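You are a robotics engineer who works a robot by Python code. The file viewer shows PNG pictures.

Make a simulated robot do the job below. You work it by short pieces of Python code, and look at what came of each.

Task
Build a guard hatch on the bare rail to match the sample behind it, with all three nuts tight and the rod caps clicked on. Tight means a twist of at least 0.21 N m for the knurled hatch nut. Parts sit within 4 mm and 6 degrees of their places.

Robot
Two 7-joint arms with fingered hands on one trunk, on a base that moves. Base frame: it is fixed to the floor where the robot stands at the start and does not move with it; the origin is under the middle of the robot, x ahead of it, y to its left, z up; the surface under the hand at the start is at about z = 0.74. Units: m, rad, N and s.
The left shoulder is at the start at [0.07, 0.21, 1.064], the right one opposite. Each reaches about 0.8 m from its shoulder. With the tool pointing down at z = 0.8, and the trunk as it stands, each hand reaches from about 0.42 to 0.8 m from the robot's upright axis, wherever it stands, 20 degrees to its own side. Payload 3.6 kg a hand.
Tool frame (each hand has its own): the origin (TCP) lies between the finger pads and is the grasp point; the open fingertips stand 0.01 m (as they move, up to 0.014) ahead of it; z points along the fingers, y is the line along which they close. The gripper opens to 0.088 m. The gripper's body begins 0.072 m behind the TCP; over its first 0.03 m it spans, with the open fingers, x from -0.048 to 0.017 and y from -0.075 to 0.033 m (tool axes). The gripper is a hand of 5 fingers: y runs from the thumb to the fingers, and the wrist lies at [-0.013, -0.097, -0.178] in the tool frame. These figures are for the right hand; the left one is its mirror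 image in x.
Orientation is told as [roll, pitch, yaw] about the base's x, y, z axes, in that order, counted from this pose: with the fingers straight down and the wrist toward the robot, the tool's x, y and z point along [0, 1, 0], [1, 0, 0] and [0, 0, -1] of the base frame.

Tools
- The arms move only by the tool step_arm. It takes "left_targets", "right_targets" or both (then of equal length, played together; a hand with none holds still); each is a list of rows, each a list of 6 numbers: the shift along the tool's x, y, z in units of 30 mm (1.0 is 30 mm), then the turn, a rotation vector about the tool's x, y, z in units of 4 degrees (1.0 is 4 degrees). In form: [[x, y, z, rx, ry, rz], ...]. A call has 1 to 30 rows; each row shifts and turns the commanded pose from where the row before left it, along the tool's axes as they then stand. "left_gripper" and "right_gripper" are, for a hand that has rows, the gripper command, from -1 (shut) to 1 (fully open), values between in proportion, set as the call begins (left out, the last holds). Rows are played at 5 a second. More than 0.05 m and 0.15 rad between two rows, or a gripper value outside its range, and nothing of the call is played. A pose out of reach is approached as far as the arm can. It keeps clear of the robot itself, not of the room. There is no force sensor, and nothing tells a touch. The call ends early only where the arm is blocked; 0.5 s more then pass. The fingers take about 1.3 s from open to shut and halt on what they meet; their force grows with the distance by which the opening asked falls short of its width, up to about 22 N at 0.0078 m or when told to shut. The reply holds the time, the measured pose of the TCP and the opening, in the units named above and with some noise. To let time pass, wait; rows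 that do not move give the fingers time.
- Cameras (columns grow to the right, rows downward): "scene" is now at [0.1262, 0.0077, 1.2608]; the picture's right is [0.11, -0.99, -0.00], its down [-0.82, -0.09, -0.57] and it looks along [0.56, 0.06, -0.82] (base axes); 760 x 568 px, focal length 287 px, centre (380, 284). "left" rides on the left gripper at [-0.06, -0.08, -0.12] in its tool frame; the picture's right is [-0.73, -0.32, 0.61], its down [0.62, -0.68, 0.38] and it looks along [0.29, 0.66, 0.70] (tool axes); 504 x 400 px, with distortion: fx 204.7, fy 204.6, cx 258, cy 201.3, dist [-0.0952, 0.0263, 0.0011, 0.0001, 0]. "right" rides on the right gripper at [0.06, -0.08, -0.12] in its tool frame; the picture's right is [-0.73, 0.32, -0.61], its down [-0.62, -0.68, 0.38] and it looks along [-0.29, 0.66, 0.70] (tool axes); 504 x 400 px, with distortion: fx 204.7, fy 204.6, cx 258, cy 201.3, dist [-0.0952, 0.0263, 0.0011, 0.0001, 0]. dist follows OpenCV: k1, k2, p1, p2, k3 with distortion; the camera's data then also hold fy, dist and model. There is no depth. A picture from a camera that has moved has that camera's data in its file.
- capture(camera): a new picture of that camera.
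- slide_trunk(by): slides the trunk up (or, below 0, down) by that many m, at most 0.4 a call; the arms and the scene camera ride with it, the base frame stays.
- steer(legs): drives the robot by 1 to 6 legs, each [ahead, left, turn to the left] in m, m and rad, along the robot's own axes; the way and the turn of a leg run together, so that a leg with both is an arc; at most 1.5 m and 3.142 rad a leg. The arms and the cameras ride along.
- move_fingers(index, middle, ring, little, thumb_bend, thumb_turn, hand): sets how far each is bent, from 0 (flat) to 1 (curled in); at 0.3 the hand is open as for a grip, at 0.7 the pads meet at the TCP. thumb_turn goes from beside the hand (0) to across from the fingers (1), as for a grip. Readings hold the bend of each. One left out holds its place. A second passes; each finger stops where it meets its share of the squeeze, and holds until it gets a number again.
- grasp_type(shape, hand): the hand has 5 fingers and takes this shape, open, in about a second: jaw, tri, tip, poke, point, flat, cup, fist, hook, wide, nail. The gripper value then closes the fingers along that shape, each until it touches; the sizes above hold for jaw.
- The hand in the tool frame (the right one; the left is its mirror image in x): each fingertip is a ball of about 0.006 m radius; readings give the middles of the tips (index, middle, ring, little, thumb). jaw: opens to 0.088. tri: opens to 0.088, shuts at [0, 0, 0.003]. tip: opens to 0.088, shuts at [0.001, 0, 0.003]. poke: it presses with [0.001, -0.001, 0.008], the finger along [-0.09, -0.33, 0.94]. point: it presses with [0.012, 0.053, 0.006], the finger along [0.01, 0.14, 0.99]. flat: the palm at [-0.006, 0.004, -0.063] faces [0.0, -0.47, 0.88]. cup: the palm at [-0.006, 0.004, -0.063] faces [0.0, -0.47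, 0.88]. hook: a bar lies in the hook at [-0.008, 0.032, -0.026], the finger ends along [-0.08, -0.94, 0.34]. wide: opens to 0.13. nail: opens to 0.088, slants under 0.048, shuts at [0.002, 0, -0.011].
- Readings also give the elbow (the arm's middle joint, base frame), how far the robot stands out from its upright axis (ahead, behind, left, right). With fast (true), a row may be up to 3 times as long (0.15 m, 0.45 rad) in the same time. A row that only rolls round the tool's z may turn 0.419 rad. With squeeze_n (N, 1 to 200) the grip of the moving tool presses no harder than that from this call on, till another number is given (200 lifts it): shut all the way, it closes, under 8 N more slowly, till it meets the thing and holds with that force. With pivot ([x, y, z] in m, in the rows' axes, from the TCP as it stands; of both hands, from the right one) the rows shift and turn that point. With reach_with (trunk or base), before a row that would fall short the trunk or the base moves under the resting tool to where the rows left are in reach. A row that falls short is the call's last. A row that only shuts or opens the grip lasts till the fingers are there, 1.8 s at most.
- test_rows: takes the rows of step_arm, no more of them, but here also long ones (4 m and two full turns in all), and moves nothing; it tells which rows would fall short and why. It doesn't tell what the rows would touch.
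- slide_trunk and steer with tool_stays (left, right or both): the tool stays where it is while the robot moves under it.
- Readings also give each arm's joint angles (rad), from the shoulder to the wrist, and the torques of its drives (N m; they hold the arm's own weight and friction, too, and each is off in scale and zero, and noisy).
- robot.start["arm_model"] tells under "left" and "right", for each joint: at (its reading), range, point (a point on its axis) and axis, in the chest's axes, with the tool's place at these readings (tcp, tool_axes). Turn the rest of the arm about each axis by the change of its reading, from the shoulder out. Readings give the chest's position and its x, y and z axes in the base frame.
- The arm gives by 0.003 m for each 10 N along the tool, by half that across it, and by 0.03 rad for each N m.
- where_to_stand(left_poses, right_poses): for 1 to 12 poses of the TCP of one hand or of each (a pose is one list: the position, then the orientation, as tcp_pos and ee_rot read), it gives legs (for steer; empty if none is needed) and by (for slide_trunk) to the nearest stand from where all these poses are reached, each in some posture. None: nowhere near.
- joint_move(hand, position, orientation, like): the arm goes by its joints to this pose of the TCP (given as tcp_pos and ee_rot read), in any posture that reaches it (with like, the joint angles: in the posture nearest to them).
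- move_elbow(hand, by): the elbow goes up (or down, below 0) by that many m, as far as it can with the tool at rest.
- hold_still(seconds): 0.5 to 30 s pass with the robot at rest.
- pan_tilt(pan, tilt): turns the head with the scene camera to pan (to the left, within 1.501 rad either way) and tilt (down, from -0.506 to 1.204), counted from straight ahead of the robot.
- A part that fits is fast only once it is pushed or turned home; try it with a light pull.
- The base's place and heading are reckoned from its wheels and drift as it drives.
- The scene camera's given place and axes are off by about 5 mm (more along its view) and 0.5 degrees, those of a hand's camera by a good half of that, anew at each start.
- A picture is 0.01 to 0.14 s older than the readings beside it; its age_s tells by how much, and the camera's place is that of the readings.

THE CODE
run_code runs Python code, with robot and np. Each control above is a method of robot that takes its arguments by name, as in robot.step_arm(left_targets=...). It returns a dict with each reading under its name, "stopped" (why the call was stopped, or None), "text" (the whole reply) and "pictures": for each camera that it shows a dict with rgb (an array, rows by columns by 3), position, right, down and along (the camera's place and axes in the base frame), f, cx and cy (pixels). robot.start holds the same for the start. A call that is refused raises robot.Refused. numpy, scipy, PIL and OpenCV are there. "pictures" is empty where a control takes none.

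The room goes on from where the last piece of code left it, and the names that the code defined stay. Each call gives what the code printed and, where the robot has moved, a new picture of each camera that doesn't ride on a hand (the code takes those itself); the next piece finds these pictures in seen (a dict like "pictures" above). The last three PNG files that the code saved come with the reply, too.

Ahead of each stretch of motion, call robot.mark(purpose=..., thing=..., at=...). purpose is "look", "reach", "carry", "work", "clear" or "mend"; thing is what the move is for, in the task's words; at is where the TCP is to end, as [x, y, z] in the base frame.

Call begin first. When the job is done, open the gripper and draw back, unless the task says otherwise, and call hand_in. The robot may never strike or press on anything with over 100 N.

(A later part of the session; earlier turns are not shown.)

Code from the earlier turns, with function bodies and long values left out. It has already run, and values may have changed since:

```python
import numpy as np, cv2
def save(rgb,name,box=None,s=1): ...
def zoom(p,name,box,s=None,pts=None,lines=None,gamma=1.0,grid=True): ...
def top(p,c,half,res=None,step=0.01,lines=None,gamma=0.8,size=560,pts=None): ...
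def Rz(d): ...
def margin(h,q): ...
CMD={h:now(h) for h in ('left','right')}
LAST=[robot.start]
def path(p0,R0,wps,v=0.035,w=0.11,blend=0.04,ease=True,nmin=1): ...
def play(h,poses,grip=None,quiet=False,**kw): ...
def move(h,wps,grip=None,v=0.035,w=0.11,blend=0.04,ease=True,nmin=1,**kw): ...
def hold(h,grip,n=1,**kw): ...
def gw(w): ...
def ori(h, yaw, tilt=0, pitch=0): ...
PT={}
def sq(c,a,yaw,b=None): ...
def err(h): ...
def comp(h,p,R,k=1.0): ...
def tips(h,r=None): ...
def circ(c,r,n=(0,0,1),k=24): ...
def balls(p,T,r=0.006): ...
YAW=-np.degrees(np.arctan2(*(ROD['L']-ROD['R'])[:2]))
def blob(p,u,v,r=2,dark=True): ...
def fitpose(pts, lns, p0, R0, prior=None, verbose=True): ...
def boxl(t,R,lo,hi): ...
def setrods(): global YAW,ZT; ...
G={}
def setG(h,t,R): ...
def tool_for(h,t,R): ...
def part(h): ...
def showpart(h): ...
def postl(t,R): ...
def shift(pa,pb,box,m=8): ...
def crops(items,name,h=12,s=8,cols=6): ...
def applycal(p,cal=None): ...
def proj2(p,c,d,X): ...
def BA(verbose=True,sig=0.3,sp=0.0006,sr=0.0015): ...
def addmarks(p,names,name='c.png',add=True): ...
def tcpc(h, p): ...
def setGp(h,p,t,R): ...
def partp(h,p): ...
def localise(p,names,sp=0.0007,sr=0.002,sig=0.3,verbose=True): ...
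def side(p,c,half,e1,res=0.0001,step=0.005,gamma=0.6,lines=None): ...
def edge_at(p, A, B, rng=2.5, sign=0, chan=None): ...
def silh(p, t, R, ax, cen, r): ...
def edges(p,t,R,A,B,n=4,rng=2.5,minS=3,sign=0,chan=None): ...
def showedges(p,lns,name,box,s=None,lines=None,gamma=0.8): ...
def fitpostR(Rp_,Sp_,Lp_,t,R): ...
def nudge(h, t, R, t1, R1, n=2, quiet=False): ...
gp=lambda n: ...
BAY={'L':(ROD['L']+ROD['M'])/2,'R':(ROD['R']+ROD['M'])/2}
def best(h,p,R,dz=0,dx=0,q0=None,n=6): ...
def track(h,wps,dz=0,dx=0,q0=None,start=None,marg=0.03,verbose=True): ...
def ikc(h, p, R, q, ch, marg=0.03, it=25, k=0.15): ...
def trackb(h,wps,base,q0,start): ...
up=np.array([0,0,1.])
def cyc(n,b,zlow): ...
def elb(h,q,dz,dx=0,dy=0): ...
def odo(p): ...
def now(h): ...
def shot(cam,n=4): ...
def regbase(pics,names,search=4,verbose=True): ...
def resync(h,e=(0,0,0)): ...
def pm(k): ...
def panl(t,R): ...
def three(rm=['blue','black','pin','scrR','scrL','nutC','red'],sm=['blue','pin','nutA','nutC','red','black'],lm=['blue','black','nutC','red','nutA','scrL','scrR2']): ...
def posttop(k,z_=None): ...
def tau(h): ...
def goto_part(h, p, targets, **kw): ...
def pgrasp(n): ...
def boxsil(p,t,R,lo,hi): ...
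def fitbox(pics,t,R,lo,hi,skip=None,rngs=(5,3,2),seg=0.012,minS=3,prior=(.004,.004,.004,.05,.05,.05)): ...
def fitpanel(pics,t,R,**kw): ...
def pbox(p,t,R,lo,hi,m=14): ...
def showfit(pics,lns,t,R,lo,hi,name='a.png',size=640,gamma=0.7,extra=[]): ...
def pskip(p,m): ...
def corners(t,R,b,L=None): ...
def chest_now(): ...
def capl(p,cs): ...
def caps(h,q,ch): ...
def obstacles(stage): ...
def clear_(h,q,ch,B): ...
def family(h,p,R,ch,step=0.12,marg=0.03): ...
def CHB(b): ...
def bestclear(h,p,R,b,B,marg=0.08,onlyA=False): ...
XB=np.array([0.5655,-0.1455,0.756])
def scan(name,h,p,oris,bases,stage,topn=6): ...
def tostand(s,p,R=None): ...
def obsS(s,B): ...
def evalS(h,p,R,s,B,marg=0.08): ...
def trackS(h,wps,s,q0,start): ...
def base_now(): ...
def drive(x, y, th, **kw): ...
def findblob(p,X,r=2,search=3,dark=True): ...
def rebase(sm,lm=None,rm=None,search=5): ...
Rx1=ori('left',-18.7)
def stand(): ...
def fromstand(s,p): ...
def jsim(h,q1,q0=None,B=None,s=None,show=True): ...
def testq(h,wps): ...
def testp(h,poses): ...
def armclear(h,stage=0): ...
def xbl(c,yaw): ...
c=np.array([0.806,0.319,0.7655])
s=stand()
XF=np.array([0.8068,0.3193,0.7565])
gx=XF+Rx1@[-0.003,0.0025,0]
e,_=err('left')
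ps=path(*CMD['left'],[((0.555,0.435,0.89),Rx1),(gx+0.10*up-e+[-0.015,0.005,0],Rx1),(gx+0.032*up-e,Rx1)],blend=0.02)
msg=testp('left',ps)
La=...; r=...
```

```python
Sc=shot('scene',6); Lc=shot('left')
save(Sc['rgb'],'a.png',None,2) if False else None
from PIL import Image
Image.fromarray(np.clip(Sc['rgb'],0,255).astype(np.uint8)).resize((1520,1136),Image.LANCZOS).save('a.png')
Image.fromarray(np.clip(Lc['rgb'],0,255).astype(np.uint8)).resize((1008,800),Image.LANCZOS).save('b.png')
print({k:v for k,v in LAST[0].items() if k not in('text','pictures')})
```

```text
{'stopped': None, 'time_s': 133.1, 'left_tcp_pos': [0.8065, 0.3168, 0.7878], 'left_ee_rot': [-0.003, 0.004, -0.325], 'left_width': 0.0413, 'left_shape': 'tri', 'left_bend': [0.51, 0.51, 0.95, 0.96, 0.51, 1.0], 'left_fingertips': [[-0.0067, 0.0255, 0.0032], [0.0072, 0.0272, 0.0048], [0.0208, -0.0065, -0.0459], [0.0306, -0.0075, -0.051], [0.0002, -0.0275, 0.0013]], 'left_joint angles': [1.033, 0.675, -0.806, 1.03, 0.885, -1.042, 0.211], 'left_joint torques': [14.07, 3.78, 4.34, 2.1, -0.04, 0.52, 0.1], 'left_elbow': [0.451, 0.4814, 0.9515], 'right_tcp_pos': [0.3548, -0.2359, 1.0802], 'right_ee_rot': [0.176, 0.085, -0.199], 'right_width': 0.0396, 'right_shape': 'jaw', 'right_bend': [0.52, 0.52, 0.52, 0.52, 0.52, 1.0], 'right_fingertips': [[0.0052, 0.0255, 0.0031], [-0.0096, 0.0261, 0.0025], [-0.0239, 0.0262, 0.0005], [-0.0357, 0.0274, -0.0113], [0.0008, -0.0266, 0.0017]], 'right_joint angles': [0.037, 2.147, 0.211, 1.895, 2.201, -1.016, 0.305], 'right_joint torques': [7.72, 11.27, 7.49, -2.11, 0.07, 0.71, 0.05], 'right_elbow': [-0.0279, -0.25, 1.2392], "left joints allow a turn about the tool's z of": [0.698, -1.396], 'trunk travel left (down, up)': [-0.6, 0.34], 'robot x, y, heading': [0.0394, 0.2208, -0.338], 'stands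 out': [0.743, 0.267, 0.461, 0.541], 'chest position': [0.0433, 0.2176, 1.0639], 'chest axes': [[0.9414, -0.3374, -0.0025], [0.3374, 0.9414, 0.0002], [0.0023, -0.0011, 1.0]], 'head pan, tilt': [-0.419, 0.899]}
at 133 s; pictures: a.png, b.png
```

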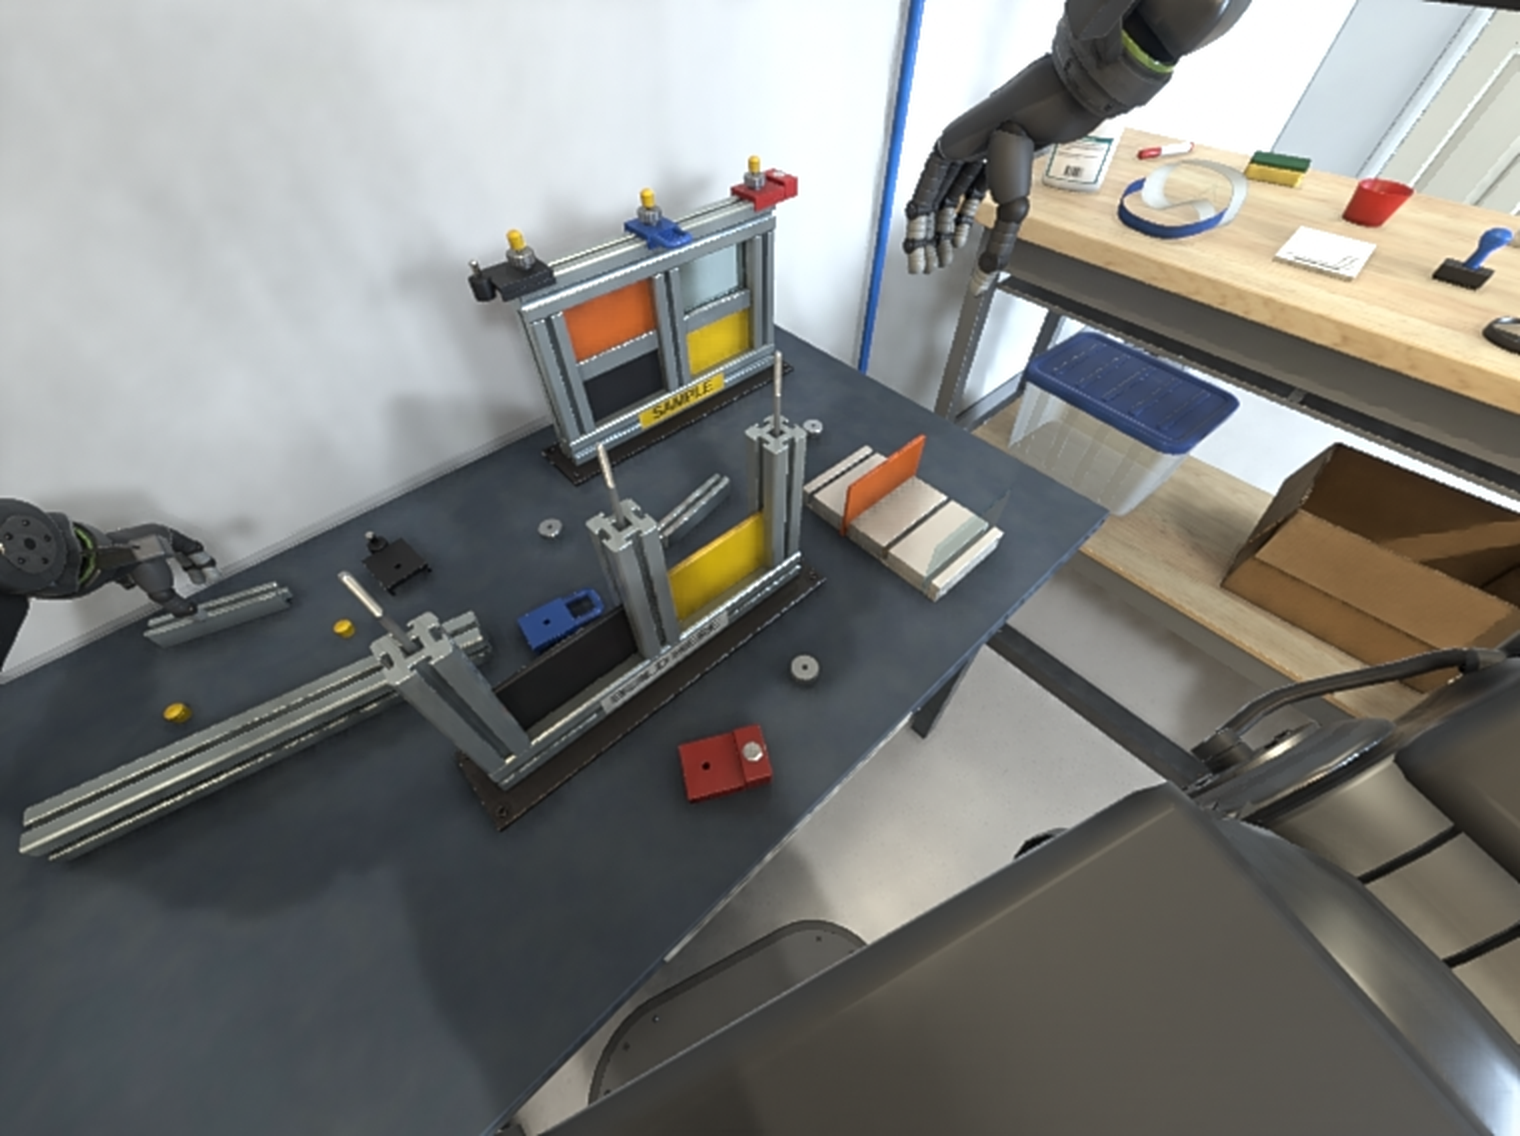

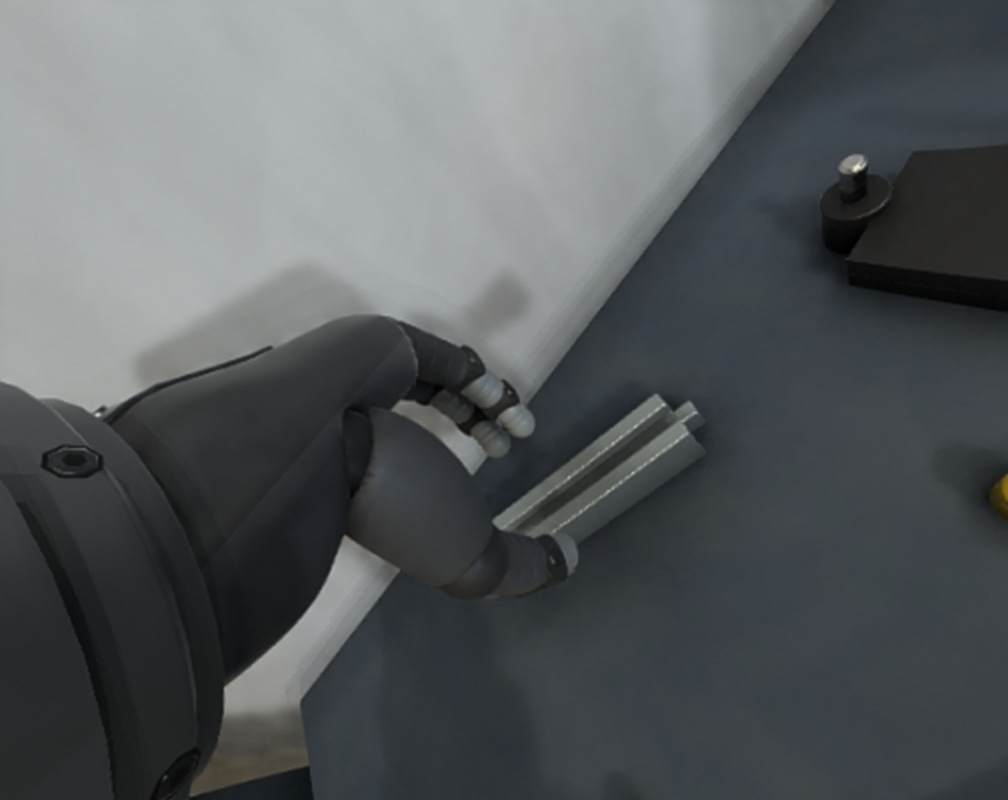

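```python
g=gx+[-0.0008,-0.0008,0]
robot.mark(purpose='reach',thing='crossbar',at=[float(a) for a in g])
print(tau('left'))
move('left',[comp('left',g,Rx1)],v=0.015)
print(tau('left'))
r=hold('left',-1)
print(r['left_width'],r['left_fingertips'],tau('left'))
Lc=shot('left'); 
zoom(Lc,'a.png',(170,120,400,340),4,gamma=0.7)
```

```text
[14.07  3.78  4.34  2.1  -0.04  0.52  0.1 ]
left t=134.2 stop: None p [0.8087 0.3158 0.7573] err mm [-3.8  4.1 -0.4] rot err deg [-0.17  0.31 -0.22] w 0.0413 bend [0.51, 0.51, 0.95, 0.96, 0.51, 1.0]
    q [1.007, 0.639, -0.81, 0.955, 0.878, -0.972, 0.182] tau [14.24, 3.15, 4.24, 1.89, -0.04, 0.51, 0.07] elbow [0.4471, 0.4713, 0.9436] chest z 1.0639
[14.24  3.15  4.24  1.89 -0.04  0.51  0.07]
left t=135.9 stop: None p [0.8088 0.3156 0.7572] err mm [-3.7  3.9 -0.5] rot err deg [-0.17  0.27 -0.22] w 0.016 bend [0.65, 0.65, 0.97, 0.98, 0.6, 1.0]
    q [1.005, 0.639, -0.81, 0.955, 0.876, -0.97, 0.182] tau [15.04, 3.88, 4.47, 1.91, -0.01, 0.48, 0.06] elbow [0.4471, 0.4713, 0.9436] chest z 1.0639
0.016 [[-0.0057, 0.012, 0.003], [0.0087, 0.0117, 0.0035], [0.0208, -0.0058, -0.0492], [0.0302, -0.0069, -0.0538], [-0.0001, -0.0168, 0.0019]] [15.04  3.88  4.47  1.91 -0.01  0.48  0.06]
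at 136 s; pictures: scene, a.png
```

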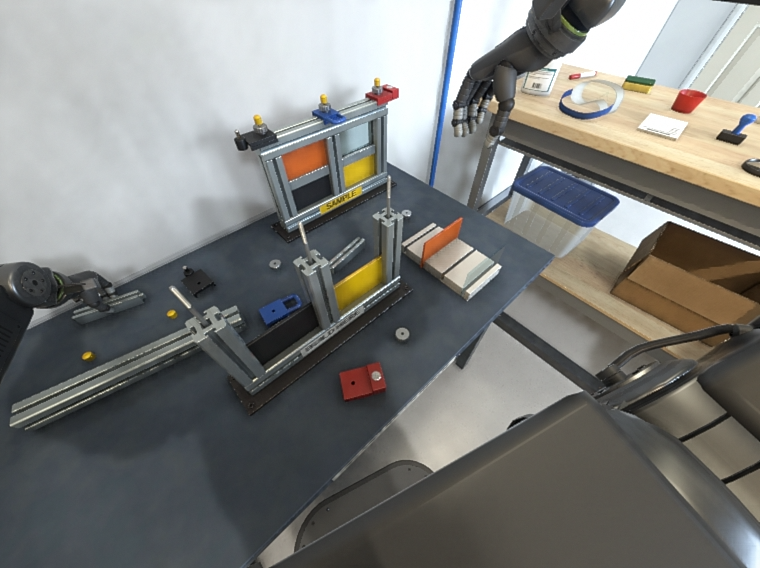

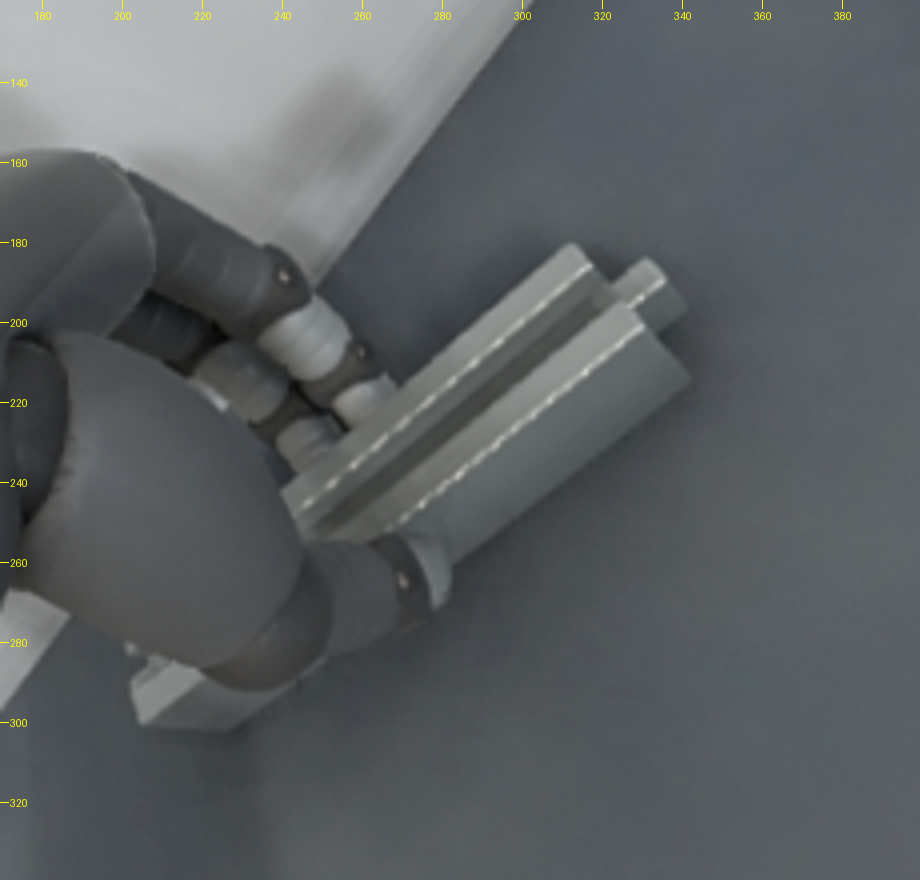

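```python
XLO=(-0.0105,-0.0585,0); XHI=(0.0105,0.0585,0.024)
t0=np.array([0.806,0.3185,0.7415]); R0=Rz(-18.7)
def xskip(p,m): return abs(m[1])<0.016 or (p['cam']=='left' and m[1]>0) or (p['cam']=='right' and m[1]<0 and HOLD=='right')
HOLD='left'
t,R,lns=fitbox([Lc],t0,R0,XLO,XHI,xskip,rngs=(4,2.5,2),prior=(.003,.003,.0005,.01,.01,.05))
showfit([Lc],lns,t,R,XLO,XHI,size=900)
setGp('left',Lc,t,R); print(G['left'])
B0=obstacles(0)
qL=np.array(LAST[0]['left_joint angles']); qR=np.array(LAST[0]['right_joint angles'])
for s in [(0.038,0.22,-19.55,0),(0,0.06,0,0),(0.03,0.06,0,0),(0,0.1,0,0),(0.03,0.0,0,0),(0.04,0.1,-10,0),(0.04,0.12,-20,0)]:
    print(s)
    for z in (1.06,0.87):
        print('  L',z,evalS('left',np.array([*BAY['L'][:2],z]),ori('left',YAW),s,B0))
    print('  Rx',evalS('right',np.array([*XB[:2],0.76]),ori('right',8.3,10,-12),s,B0))
    print('  Rb',evalS('right',np.array([*BAY['R'][:2],0.872]),ori('right',YAW,10,-12),s,B0))
```

```text
pose [0.8061 0.3184 0.7412] rpy [  0.24  -0.21 -16.96] sd [0.6 0.2 0.5] [0.54 0.53 0.78] 
 res [-0.2  0.1  0.   0.  -0.   0.  -0.1  0.2  0.   0.  -0.  -0.   0.  -0.   0. ]
(array([ 0.0018, -0.0034,  0.0159]), array([[ 0.032 ,  0.9995, -0.0059],
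       [ 0.9995, -0.032 , -0.0041],
       [-0.0043, -0.0057, -1.    ]]))
(0.038, 0.22, -19.55, 0)
  L 1.06 ('clear 92..92 palm/rodL', 'marg 0.23', array([ 2.74,  0.2 , -2.14,  2.  , -1.2 ,  1.16, -1.37]), '7/7')
  L 0.87 ('clear 11..11 palm/postL', 'marg 0.27', array([ 2.34,  0.02, -2.29,  2.17,  1.38, -1.05,  2.38]), '12/12')
  Rx ('clear -3..15 fore/postR', 'marg 0.61', array([ 1.55,  0.58, -1.95,  1.17,  1.87, -0.76,  0.07]), '8/15')
  Rb ('clear -2..-1 palm/postR', 'marg 0.43', array([ 1.93,  0.91, -2.02,  2.08,  1.43, -0.94,  1.  ]), '0/25')
(0, 0.06, 0, 0)
  L 1.06 ('clear 92..92 palm/rodL', 'marg 0.32', array([ 2.61,  0.42, -2.08,  2.05, -1.38,  1.09, -1.68]), '12/12')
  L 0.87 ('clear 11..11 palm/postL', 'marg 0.28', array([ 2.22,  0.29, -2.27,  2.23, -2.05,  1.01, -1.1 ]), '12/12')
  Rx ('clear 26..28 fore2/postR', 'marg 0.62', array([ 1.53,  0.85, -1.89,  1.59,  1.36, -0.79,  0.78]), '27/27')
  Rb ('clear -2..-1 palm/postR', 'marg 0.23', array([ 1.86,  0.92, -1.91,  2.28,  1.21, -1.17,  1.57]), '0/19')
(0.03, 0.06, 0, 0)
  L 1.06 ('clear 92..92 palm/rodL', 'marg 0.30', array([ 2.66,  0.43, -2.05,  2.14,  1.79, -1.1 ,  1.53]), '10/10')
  L 0.87 ('clear 11..11 palm/postL', 'marg 0.18', array([ 2.39,  0.15, -2.38,  2.33, -2.06,  0.88, -0.89]), '13/13')
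  Rx ('clear 26..28 upper/rack', 'marg 0.59', array([ 1.52,  0.93, -1.87,  1.73, -1.88,  0.82, -2.27]), '27/27')
  Rb ('clear -2..-2 palm/postR', 'marg 0.12', array([ 1.77,  0.97, -1.8 ,  2.39,  1.16, -1.27,  1.62]), '0/20')
(0, 0.1, 0, 0)
  L 1.06 ('clear 92..92 palm/rodL', 'marg 0.32', array([ 2.59,  0.29, -2.04,  1.97, -1.35,  1.09, -1.64]), '14/14')
  L 0.87 ('clear 11..11 palm/postL', 'marg 0.33', array([ 2.23,  0.15, -2.24,  2.14,  1.17, -0.99,  2.08]), '14/14')
  Rx ('clear 20..28 upper/rack', 'marg 0.62', array([ 1.5 ,  0.93, -1.84,  1.56,  1.42, -0.8 ,  0.63]), '29/29')
  Rb ('clear -2..-1 palm/postR', 'marg 0.22', array([ 1.88,  1.06, -1.94,  2.29,  1.22, -1.15,  1.44]), '0/21')
(0.03, 0.0, 0, 0)
  L 1.06 ('clear 92..92 palm/rodL', 'marg 0.27', array([ 2.7 ,  0.64, -2.12,  2.24,  1.74, -1.12,  1.42]), '11/11')
  L 0.87 None
  Rx ('clear 22..28 upper/rack', 'marg 0.60', array([ 1.59,  0.77, -1.96,  1.74,  1.21, -0.81,  1.08]), '26/26')
  Rb ('clear -2..-1 palm/postR', 'marg 0.18', array([ 1.95,  0.69, -1.97,  2.33,  1.19, -1.17,  1.86]), '0/16')
(0.04, 0.1, -10, 0)
  L 1.06 ('clear 92..92 palm/rodL', 'marg 0.23', array([ 2.73,  0.47, -2.08,  2.21, -1.33,  1.19, -1.47]), '6/6')
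  L 0.87 ('clear 11..11 palm/postL', 'marg 0.11', array([ 2.49,  0.08, -2.45,  2.41, -2.  ,  0.87, -0.69]), '10/10')
  Rx ('clear 18..28 upper/rack', 'marg 0.64', array([ 1.56,  0.73, -1.93,  1.58,  1.42, -0.76,  0.68]), '27/27')
  Rb ('clear -2..-1 palm/postR', 'marg 0.21', array([ 1.85,  0.85, -1.89,  2.3 ,  1.22, -1.13,  1.49]), '0/18')
(0.04, 0.12, -20, 0)
  L 1.06 ('clear 92..92 palm/rodL', 'marg 0.14', array([ 2.8 ,  0.56, -2.15,  2.29, -1.31,  1.27, -1.38]), '3/3')
  L 0.87 None
  Rx ('clear 14..26 fore2/postR', 'marg 0.63', array([ 1.52,  0.49, -1.87,  1.36,  1.56, -0.78,  0.48]), '29/29')
  Rb ('clear -2..-1 palm/postR', 'marg 0.36', array([ 2.01,  0.61, -2.06,  2.15,  1.34, -0.9 ,  1.4 ]), '0/20')
at 136 s; pictures: a.png
```

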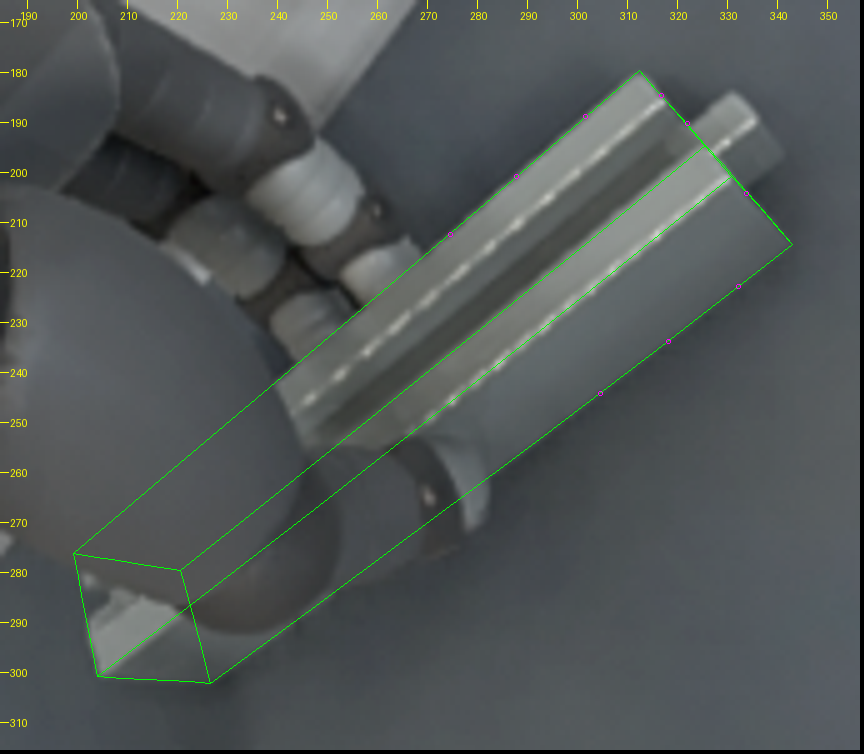

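```python
def simclear(h,poses,B,s=None,q=None,verbose=True):
    s=s or stand(); q=np.array(LAST[0][h+'_joint angles']) if q is None else np.array(q); ch=CHB((0,0,s[3])); Bs=obsS(s,B); out=[]
    for p,R in poses:
        a,b=tostand(s,p,R); q,e=ikc(h,a,b,q,ch); c=clear_(h,q,ch,Bs); out.append((round(e*1000),round(float(margin(h,q)),2),round(c[0]*1000),c[1]))
    if verbose: print(out,'\n q',np.round(q,2))
    return q
S2=(0.0,0.09,0.0,0.0)
def fromstand(s,p,R): return np.array([s[0],s[1],0])+Rz(s[2])@np.array(p), Rz(s[2])@R
hov=tool_for('left',[*BAY['L'][:2],1.045],Rz(YAW))
hv=fromstand(stand(),*tostand(S2,*hov)); print(hov[0],hv[0])
p0,R0=CMD['left']
wps=[(p0+[0,0,0.03],R0),(np.array([0.66,0.23,1.03]),R0),hv]
poses=path(p0,R0,wps,v=0.04,blend=0.06)
print(len(poses),testp('left',poses))
Bn=[b for b in obstacles(0) if b[0]!='table']
q=simclear('left',poses,Bn)
```

```text
[0.4409 0.0919 1.0609] [0.4542 0.0742 1.0609]
16 every row is in reach
[(0, 0.42, 49, 'palm/wall'), (0, 0.32, 64, 'palm/wall'), (0, 0.23, 84, 'palm/wall'), (0, 0.16, 104, 'palm/wall'), (0, 0.1, 124, 'palm/wall'), (0, 0.05, 144, 'palm/wall'), (0, 0.03, 150, 'cam/rodL'), (0, 0.03, 146, 'cam/rodL'), (0, 0.03, 141, 'cam/rodL'), (0, 0.04, 134, 'cam/rodL'), (0, 0.06, 128, 'flange/rodL'), (0, 0.09, 112, 'flange/rodL'), (0, 0.14, 100, 'palm/rodL'), (0, 0.19, 96, 'palm/rodL'), (0, 0.25, 101, 'palm/rodL'), (0, 0.28, 99, 'palm/rodM')] 
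 q [ 2.53  0.36 -1.99  1.98  1.74 -1.13  1.47]
at 136 s; pictures: scene
```

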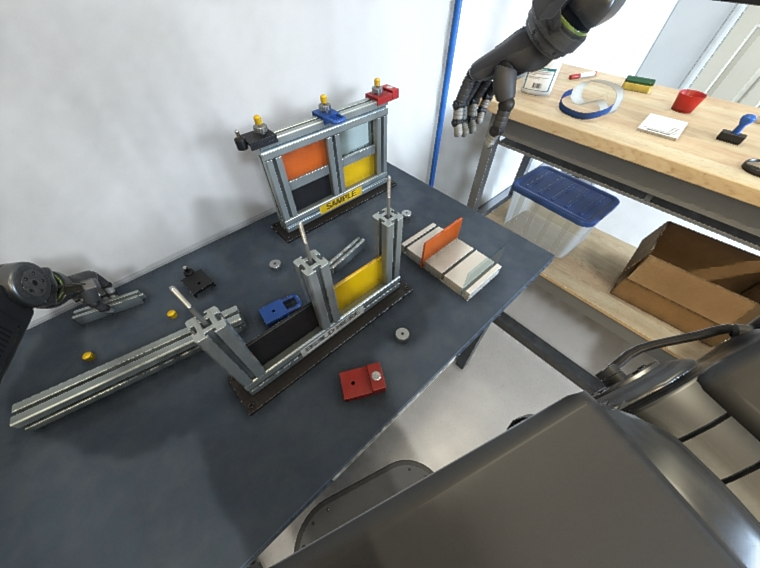

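```python
wps=[(p0+[0,0,0.03],R0),(np.array([0.60,0.19,0.97]),R0),(np.array([0.52,0.125,1.055]),hv[1]),hv]
poses=path(p0,R0,wps,v=0.04,blend=0.05)
q=simclear('left',poses,Bn); tp=testp('left',poses); print(tp)
if 'every row' in tp:
    robot.mark(purpose='carry',thing='crossbar',at=[0.441,0.092,0.87])
    r=play('left',poses)
    if not r['stopped']:
        drive(0,0.09,0)
        LAST[0]=robot.pan_tilt(pan=-0.12,tilt=0.85)
        Sc=shot('scene',6); Lc=shot('left')
        Image.fromarray(Lc['rgb']).resize((1008,800),Image.LANCZOS).save('a.png')
```

```text
[(0, 0.43, 48, 'palm/wall'), (0, 0.34, 66, 'palm/wall'), (0, 0.26, 92, 'palm/wall'), (0, 0.19, 118, 'palm/wall'), (0, 0.13, 140, 'cam/postL'), (0, 0.08, 123, 'cam/postL'), (0, 0.03, 98, 'cam/rodL'), (0, 0.03, 77, 'cam/rodL'), (0, 0.03, 69, 'cam/rodL'), (0, 0.03, 76, 'cam/rodL'), (0, 0.04, 88, 'flange/rodL'), (0, 0.07, 95, 'palm/rodL'), (0, 0.11, 98, 'palm/rodL'), (0, 0.15, 98, 'palm/rodL'), (0, 0.21, 102, 'palm/rodL'), (0, 0.27, 99, 'palm/rodM')] 
 q [ 2.51  0.36 -1.97  1.98  1.73 -1.15  1.47]
every row is in reach
left t=140.6 stop: None p [0.4503 0.079  1.0597] err mm [-3.9  4.8 -1.2] rot err deg [ 0.13  0.14 -0.01] w 0.0117 bend [0.68, 0.63, 1.0, 1.0, 0.6, 1.0]
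    q [2.487, 0.407, -1.922, 2.019, 1.709, -1.203, 1.492] tau [9.87, 0.77, 4.71, -4.56, -0.44, -0.01, 0.05] elbow [0.3844, 0.4208, 1.2906] chest z 1.0633
t 142.5 stop None base [ 0.0016  0.0903 -0.3581] stands out [0.507, 0.267, 0.37, 0.542]
left [0.4419 0.0941 1.0615] [-0.28  0.46 -4.34]
right [ 0.4501 -0.2394  1.0814] [10.17  4.85  7.82]
at 144 s; pictures: scene, a.png
```

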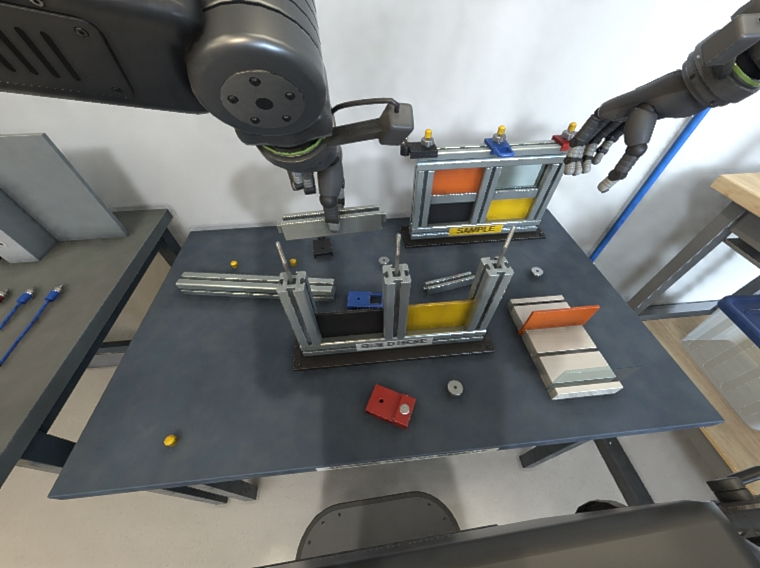

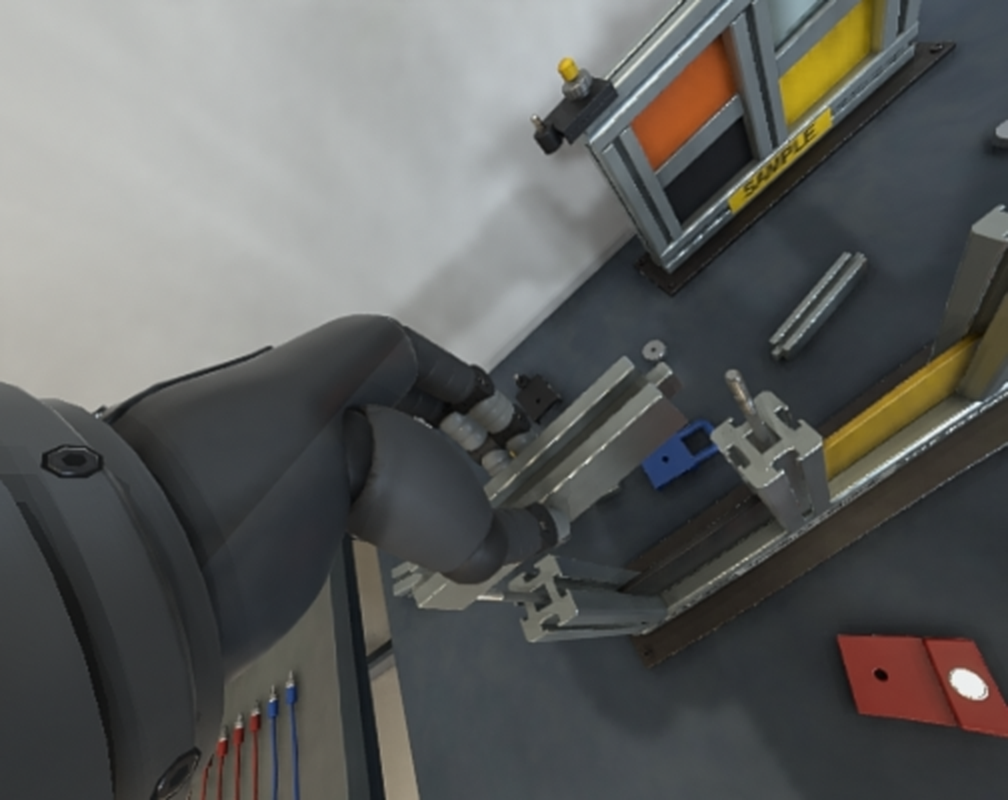

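```python
print(LAST[0]['left_width'],LAST[0]['left_fingertips'],LAST[0]['left_bend'])
SM=['blue','nutA','nutB','nutC','red','scrL','scrR','cap3','cap2']; LM=['blue','nutA','red','scrL']
pics=rebase(SM,LM)
Sc=localise(shot('scene',6),SM); Lc=localise(shot('left'),LM)
t,R=partp('left',Lc)
zoom(Lc,'a.png',(180,150,370,320),6,gamma=0.8,lines=boxl(t,R,XLO,XHI))
zoom(Sc,'b.png',(260,170,420,300),7,gamma=0.8,lines=boxl(t,R,XLO,XHI))
```

```text
0.0125 [[-0.0054, 0.0113, 0.0024], [0.0073, 0.0111, 0.0047], [0.0207, -0.004, -0.055], [0.0309, -0.0052, -0.0592], [-0.0014, -0.0176, 0.0018]] [0.65, 0.65, 1.0, 1.0, 0.59, 1.0]
odo corr [-0.3  0. ] -0.1 [('blue', 0.3), ('nutA', 0.2), ('nutB', 0.2), ('nutC', 0.0), ('red', 0.1), ('scrL', 3.1), ('scrR', 0.9), ('cap3', 6.8), ('cap2', 4.8), ('blue', 0.2), ('nutA', 0.4), ('red', 0.2), ('scrL', 0.8)]
base [ 0.0013  0.0911 -0.454 ]
loc scene 6 [ 0.3 -0.3  0. ] [-0.07 -0.02 -0.02] res [0.2 0.1 0.2 0.1 0.1 0.8]
loc left 4 [-0.2  0.3  1.3] [ 0.09 -0.02  0.04] res [0.1 0.3 0.2 0.7]
part [0.4323 0.0995 1.0445] [ 0.13  0.23 -2.65]
at 144 s; pictures: c.png, a.png, b.png
```

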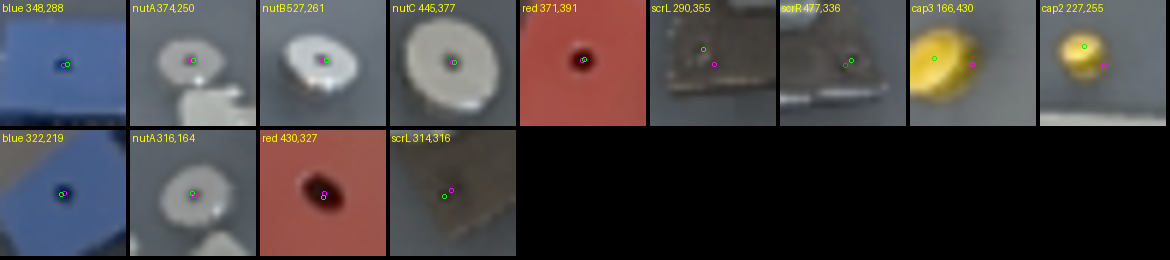

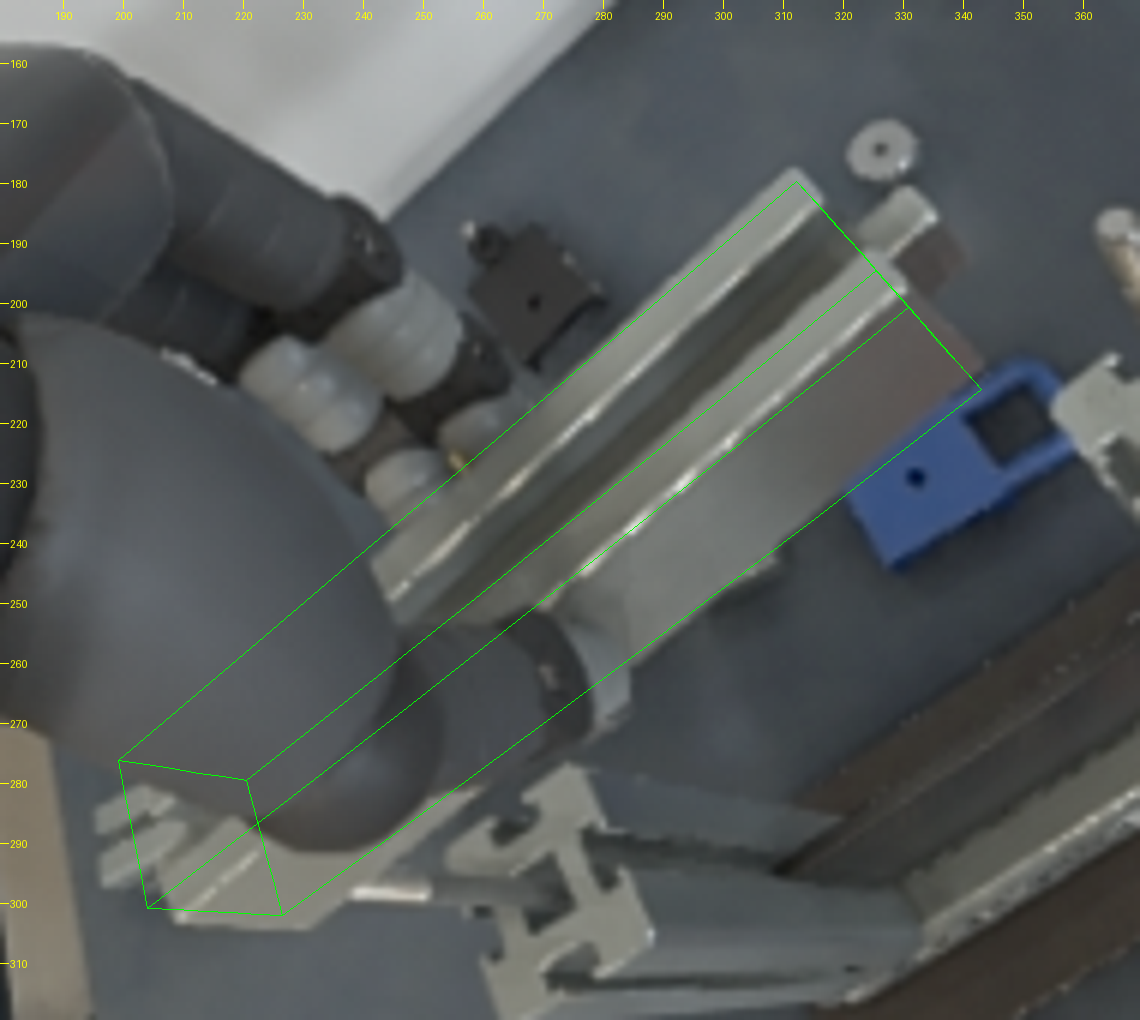

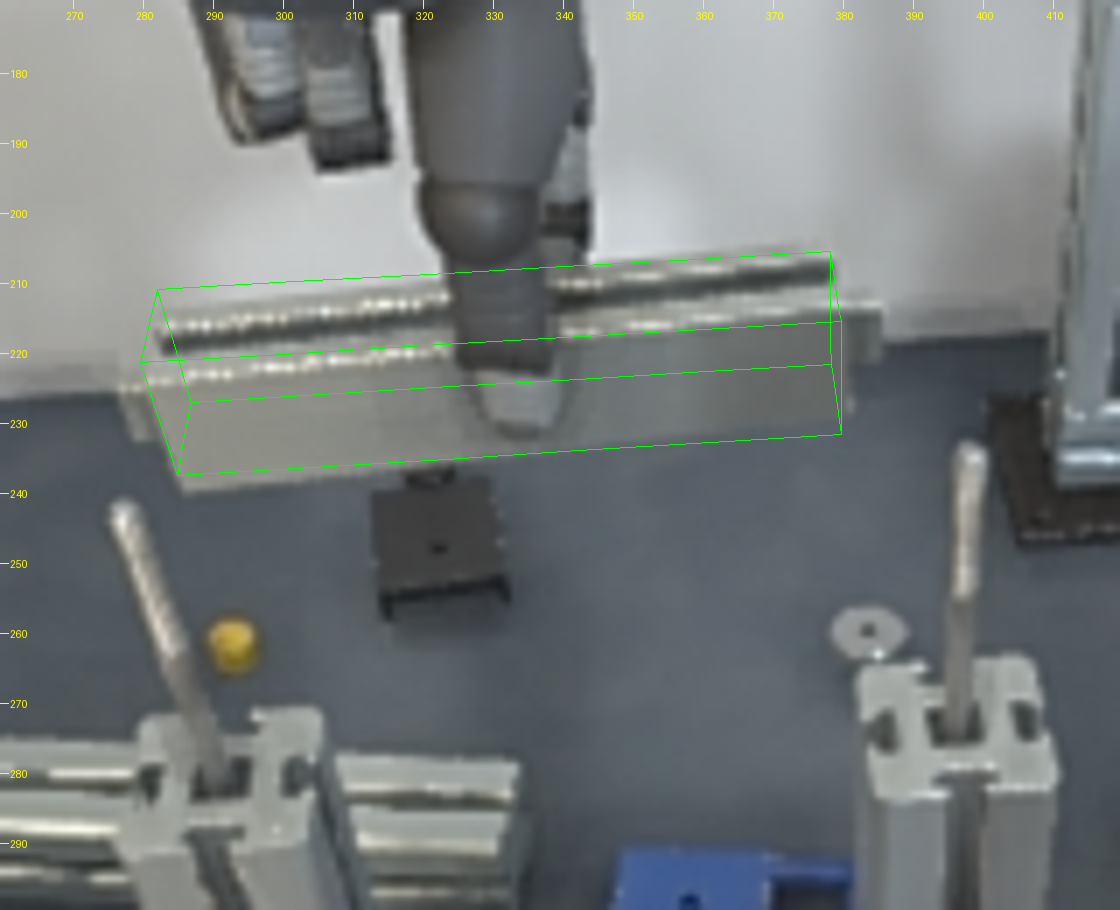

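```python
def xskip(p,m):
    if abs(m[1])<0.017: return True
    if p['cam']=='left' and HOLD=='left' and 0<m[1]<0.045: return True
    if p['cam']=='left' and HOLD=='left' and m[1]>0 and m[0]>-0.009: return True
    if p['cam']=='right' and HOLD=='right' and -0.045<m[1]<0: return True
    if p['cam']=='right' and HOLD=='right' and m[1]<0 and m[0]>-0.009: return True
    return False
def xfit(pics,t,R,**kw): return fitbox(pics,t,R,XLO,XHI,xskip,**kw)
def tongl(t,R): return boxl(t,R,(-.003,-.065,.007),(.003,-.0585,.017))+boxl(t,R,(-.003,.0585,.007),(.003,.065,.017))
t,R,lns=xfit([Lc,Sc],t,R,rngs=(4,2.5,2))
showfit([Lc,Sc],lns,t,R,XLO,XHI,size=800,extra=tongl(t,R))
```

```text
pose [0.43   0.0983 1.043 ] rpy [ 1.27 12.56  1.53] sd [0.4 0.2 0.4] [0.52 1.84 0.4 ] 
 res [ 0.3  0.2  0.2 -0.2 -0.1 -0.1 -0.1 -0.2  0.5 -0.5  1.2 -0.6 -0.2  1.1  1.3  1.2  1.2 -0.1 -0.3 -0.4 -0.7 -1.1 -1.4  0.9  0.6  0.4  0.4 -0.1 -0.8 -1.3 -0.
 -0.   0.   0.   0.3  0. ]
at 144 s; pictures: a.png
```

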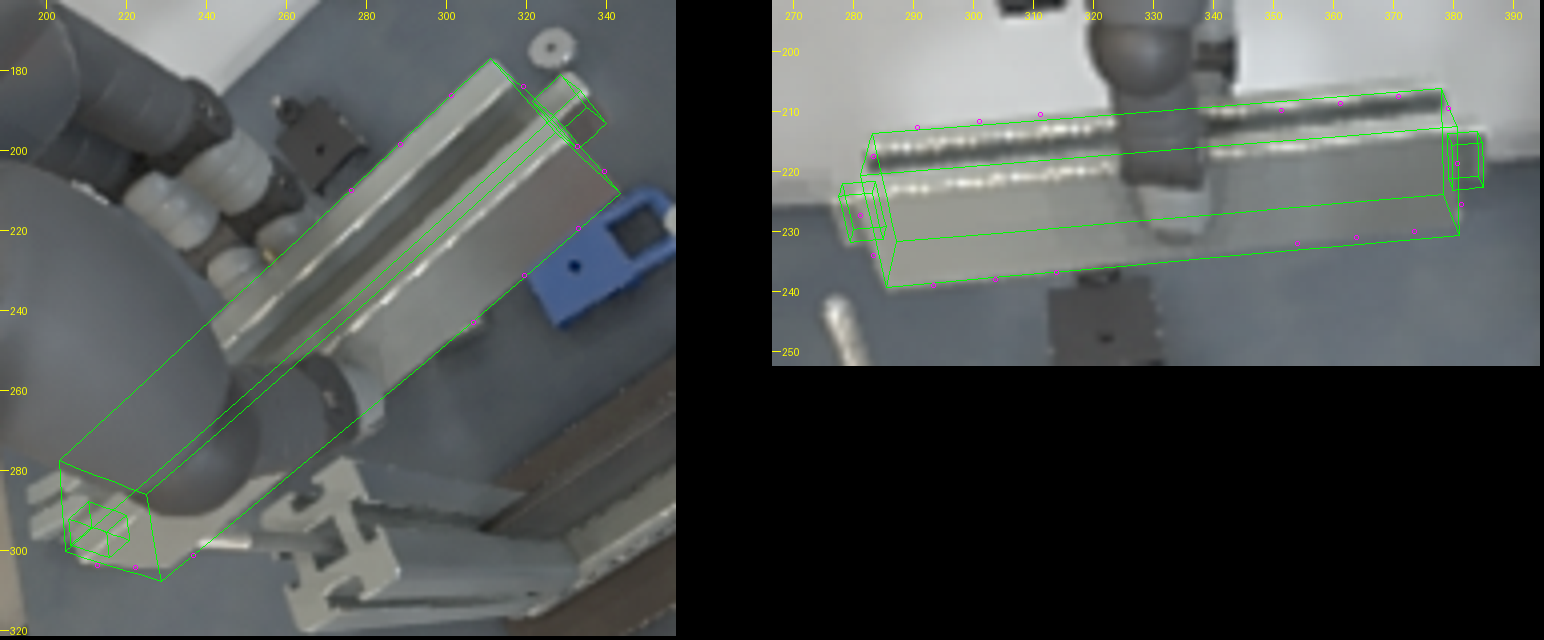

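```python
zoom(Lc,'a.png',(300,168,355,220),16,gamma=0.9); zoom(Lc,'b.png',(190,270,250,315),16,gamma=0.9)
def enh(p,name,box,s,lo,hi,lines=None):
    q=dict(p); q['rgb']=np.clip((p['rgb'].astype(float)-lo)/(hi-lo)*255,0,255).astype(np.uint8); zoom(q,name,box,s,lines=lines)
enh(Sc,'c.png',(270,195,395,248),12,90,230)
```

```text
at 144 s; pictures: a.png, b.png, c.png
```

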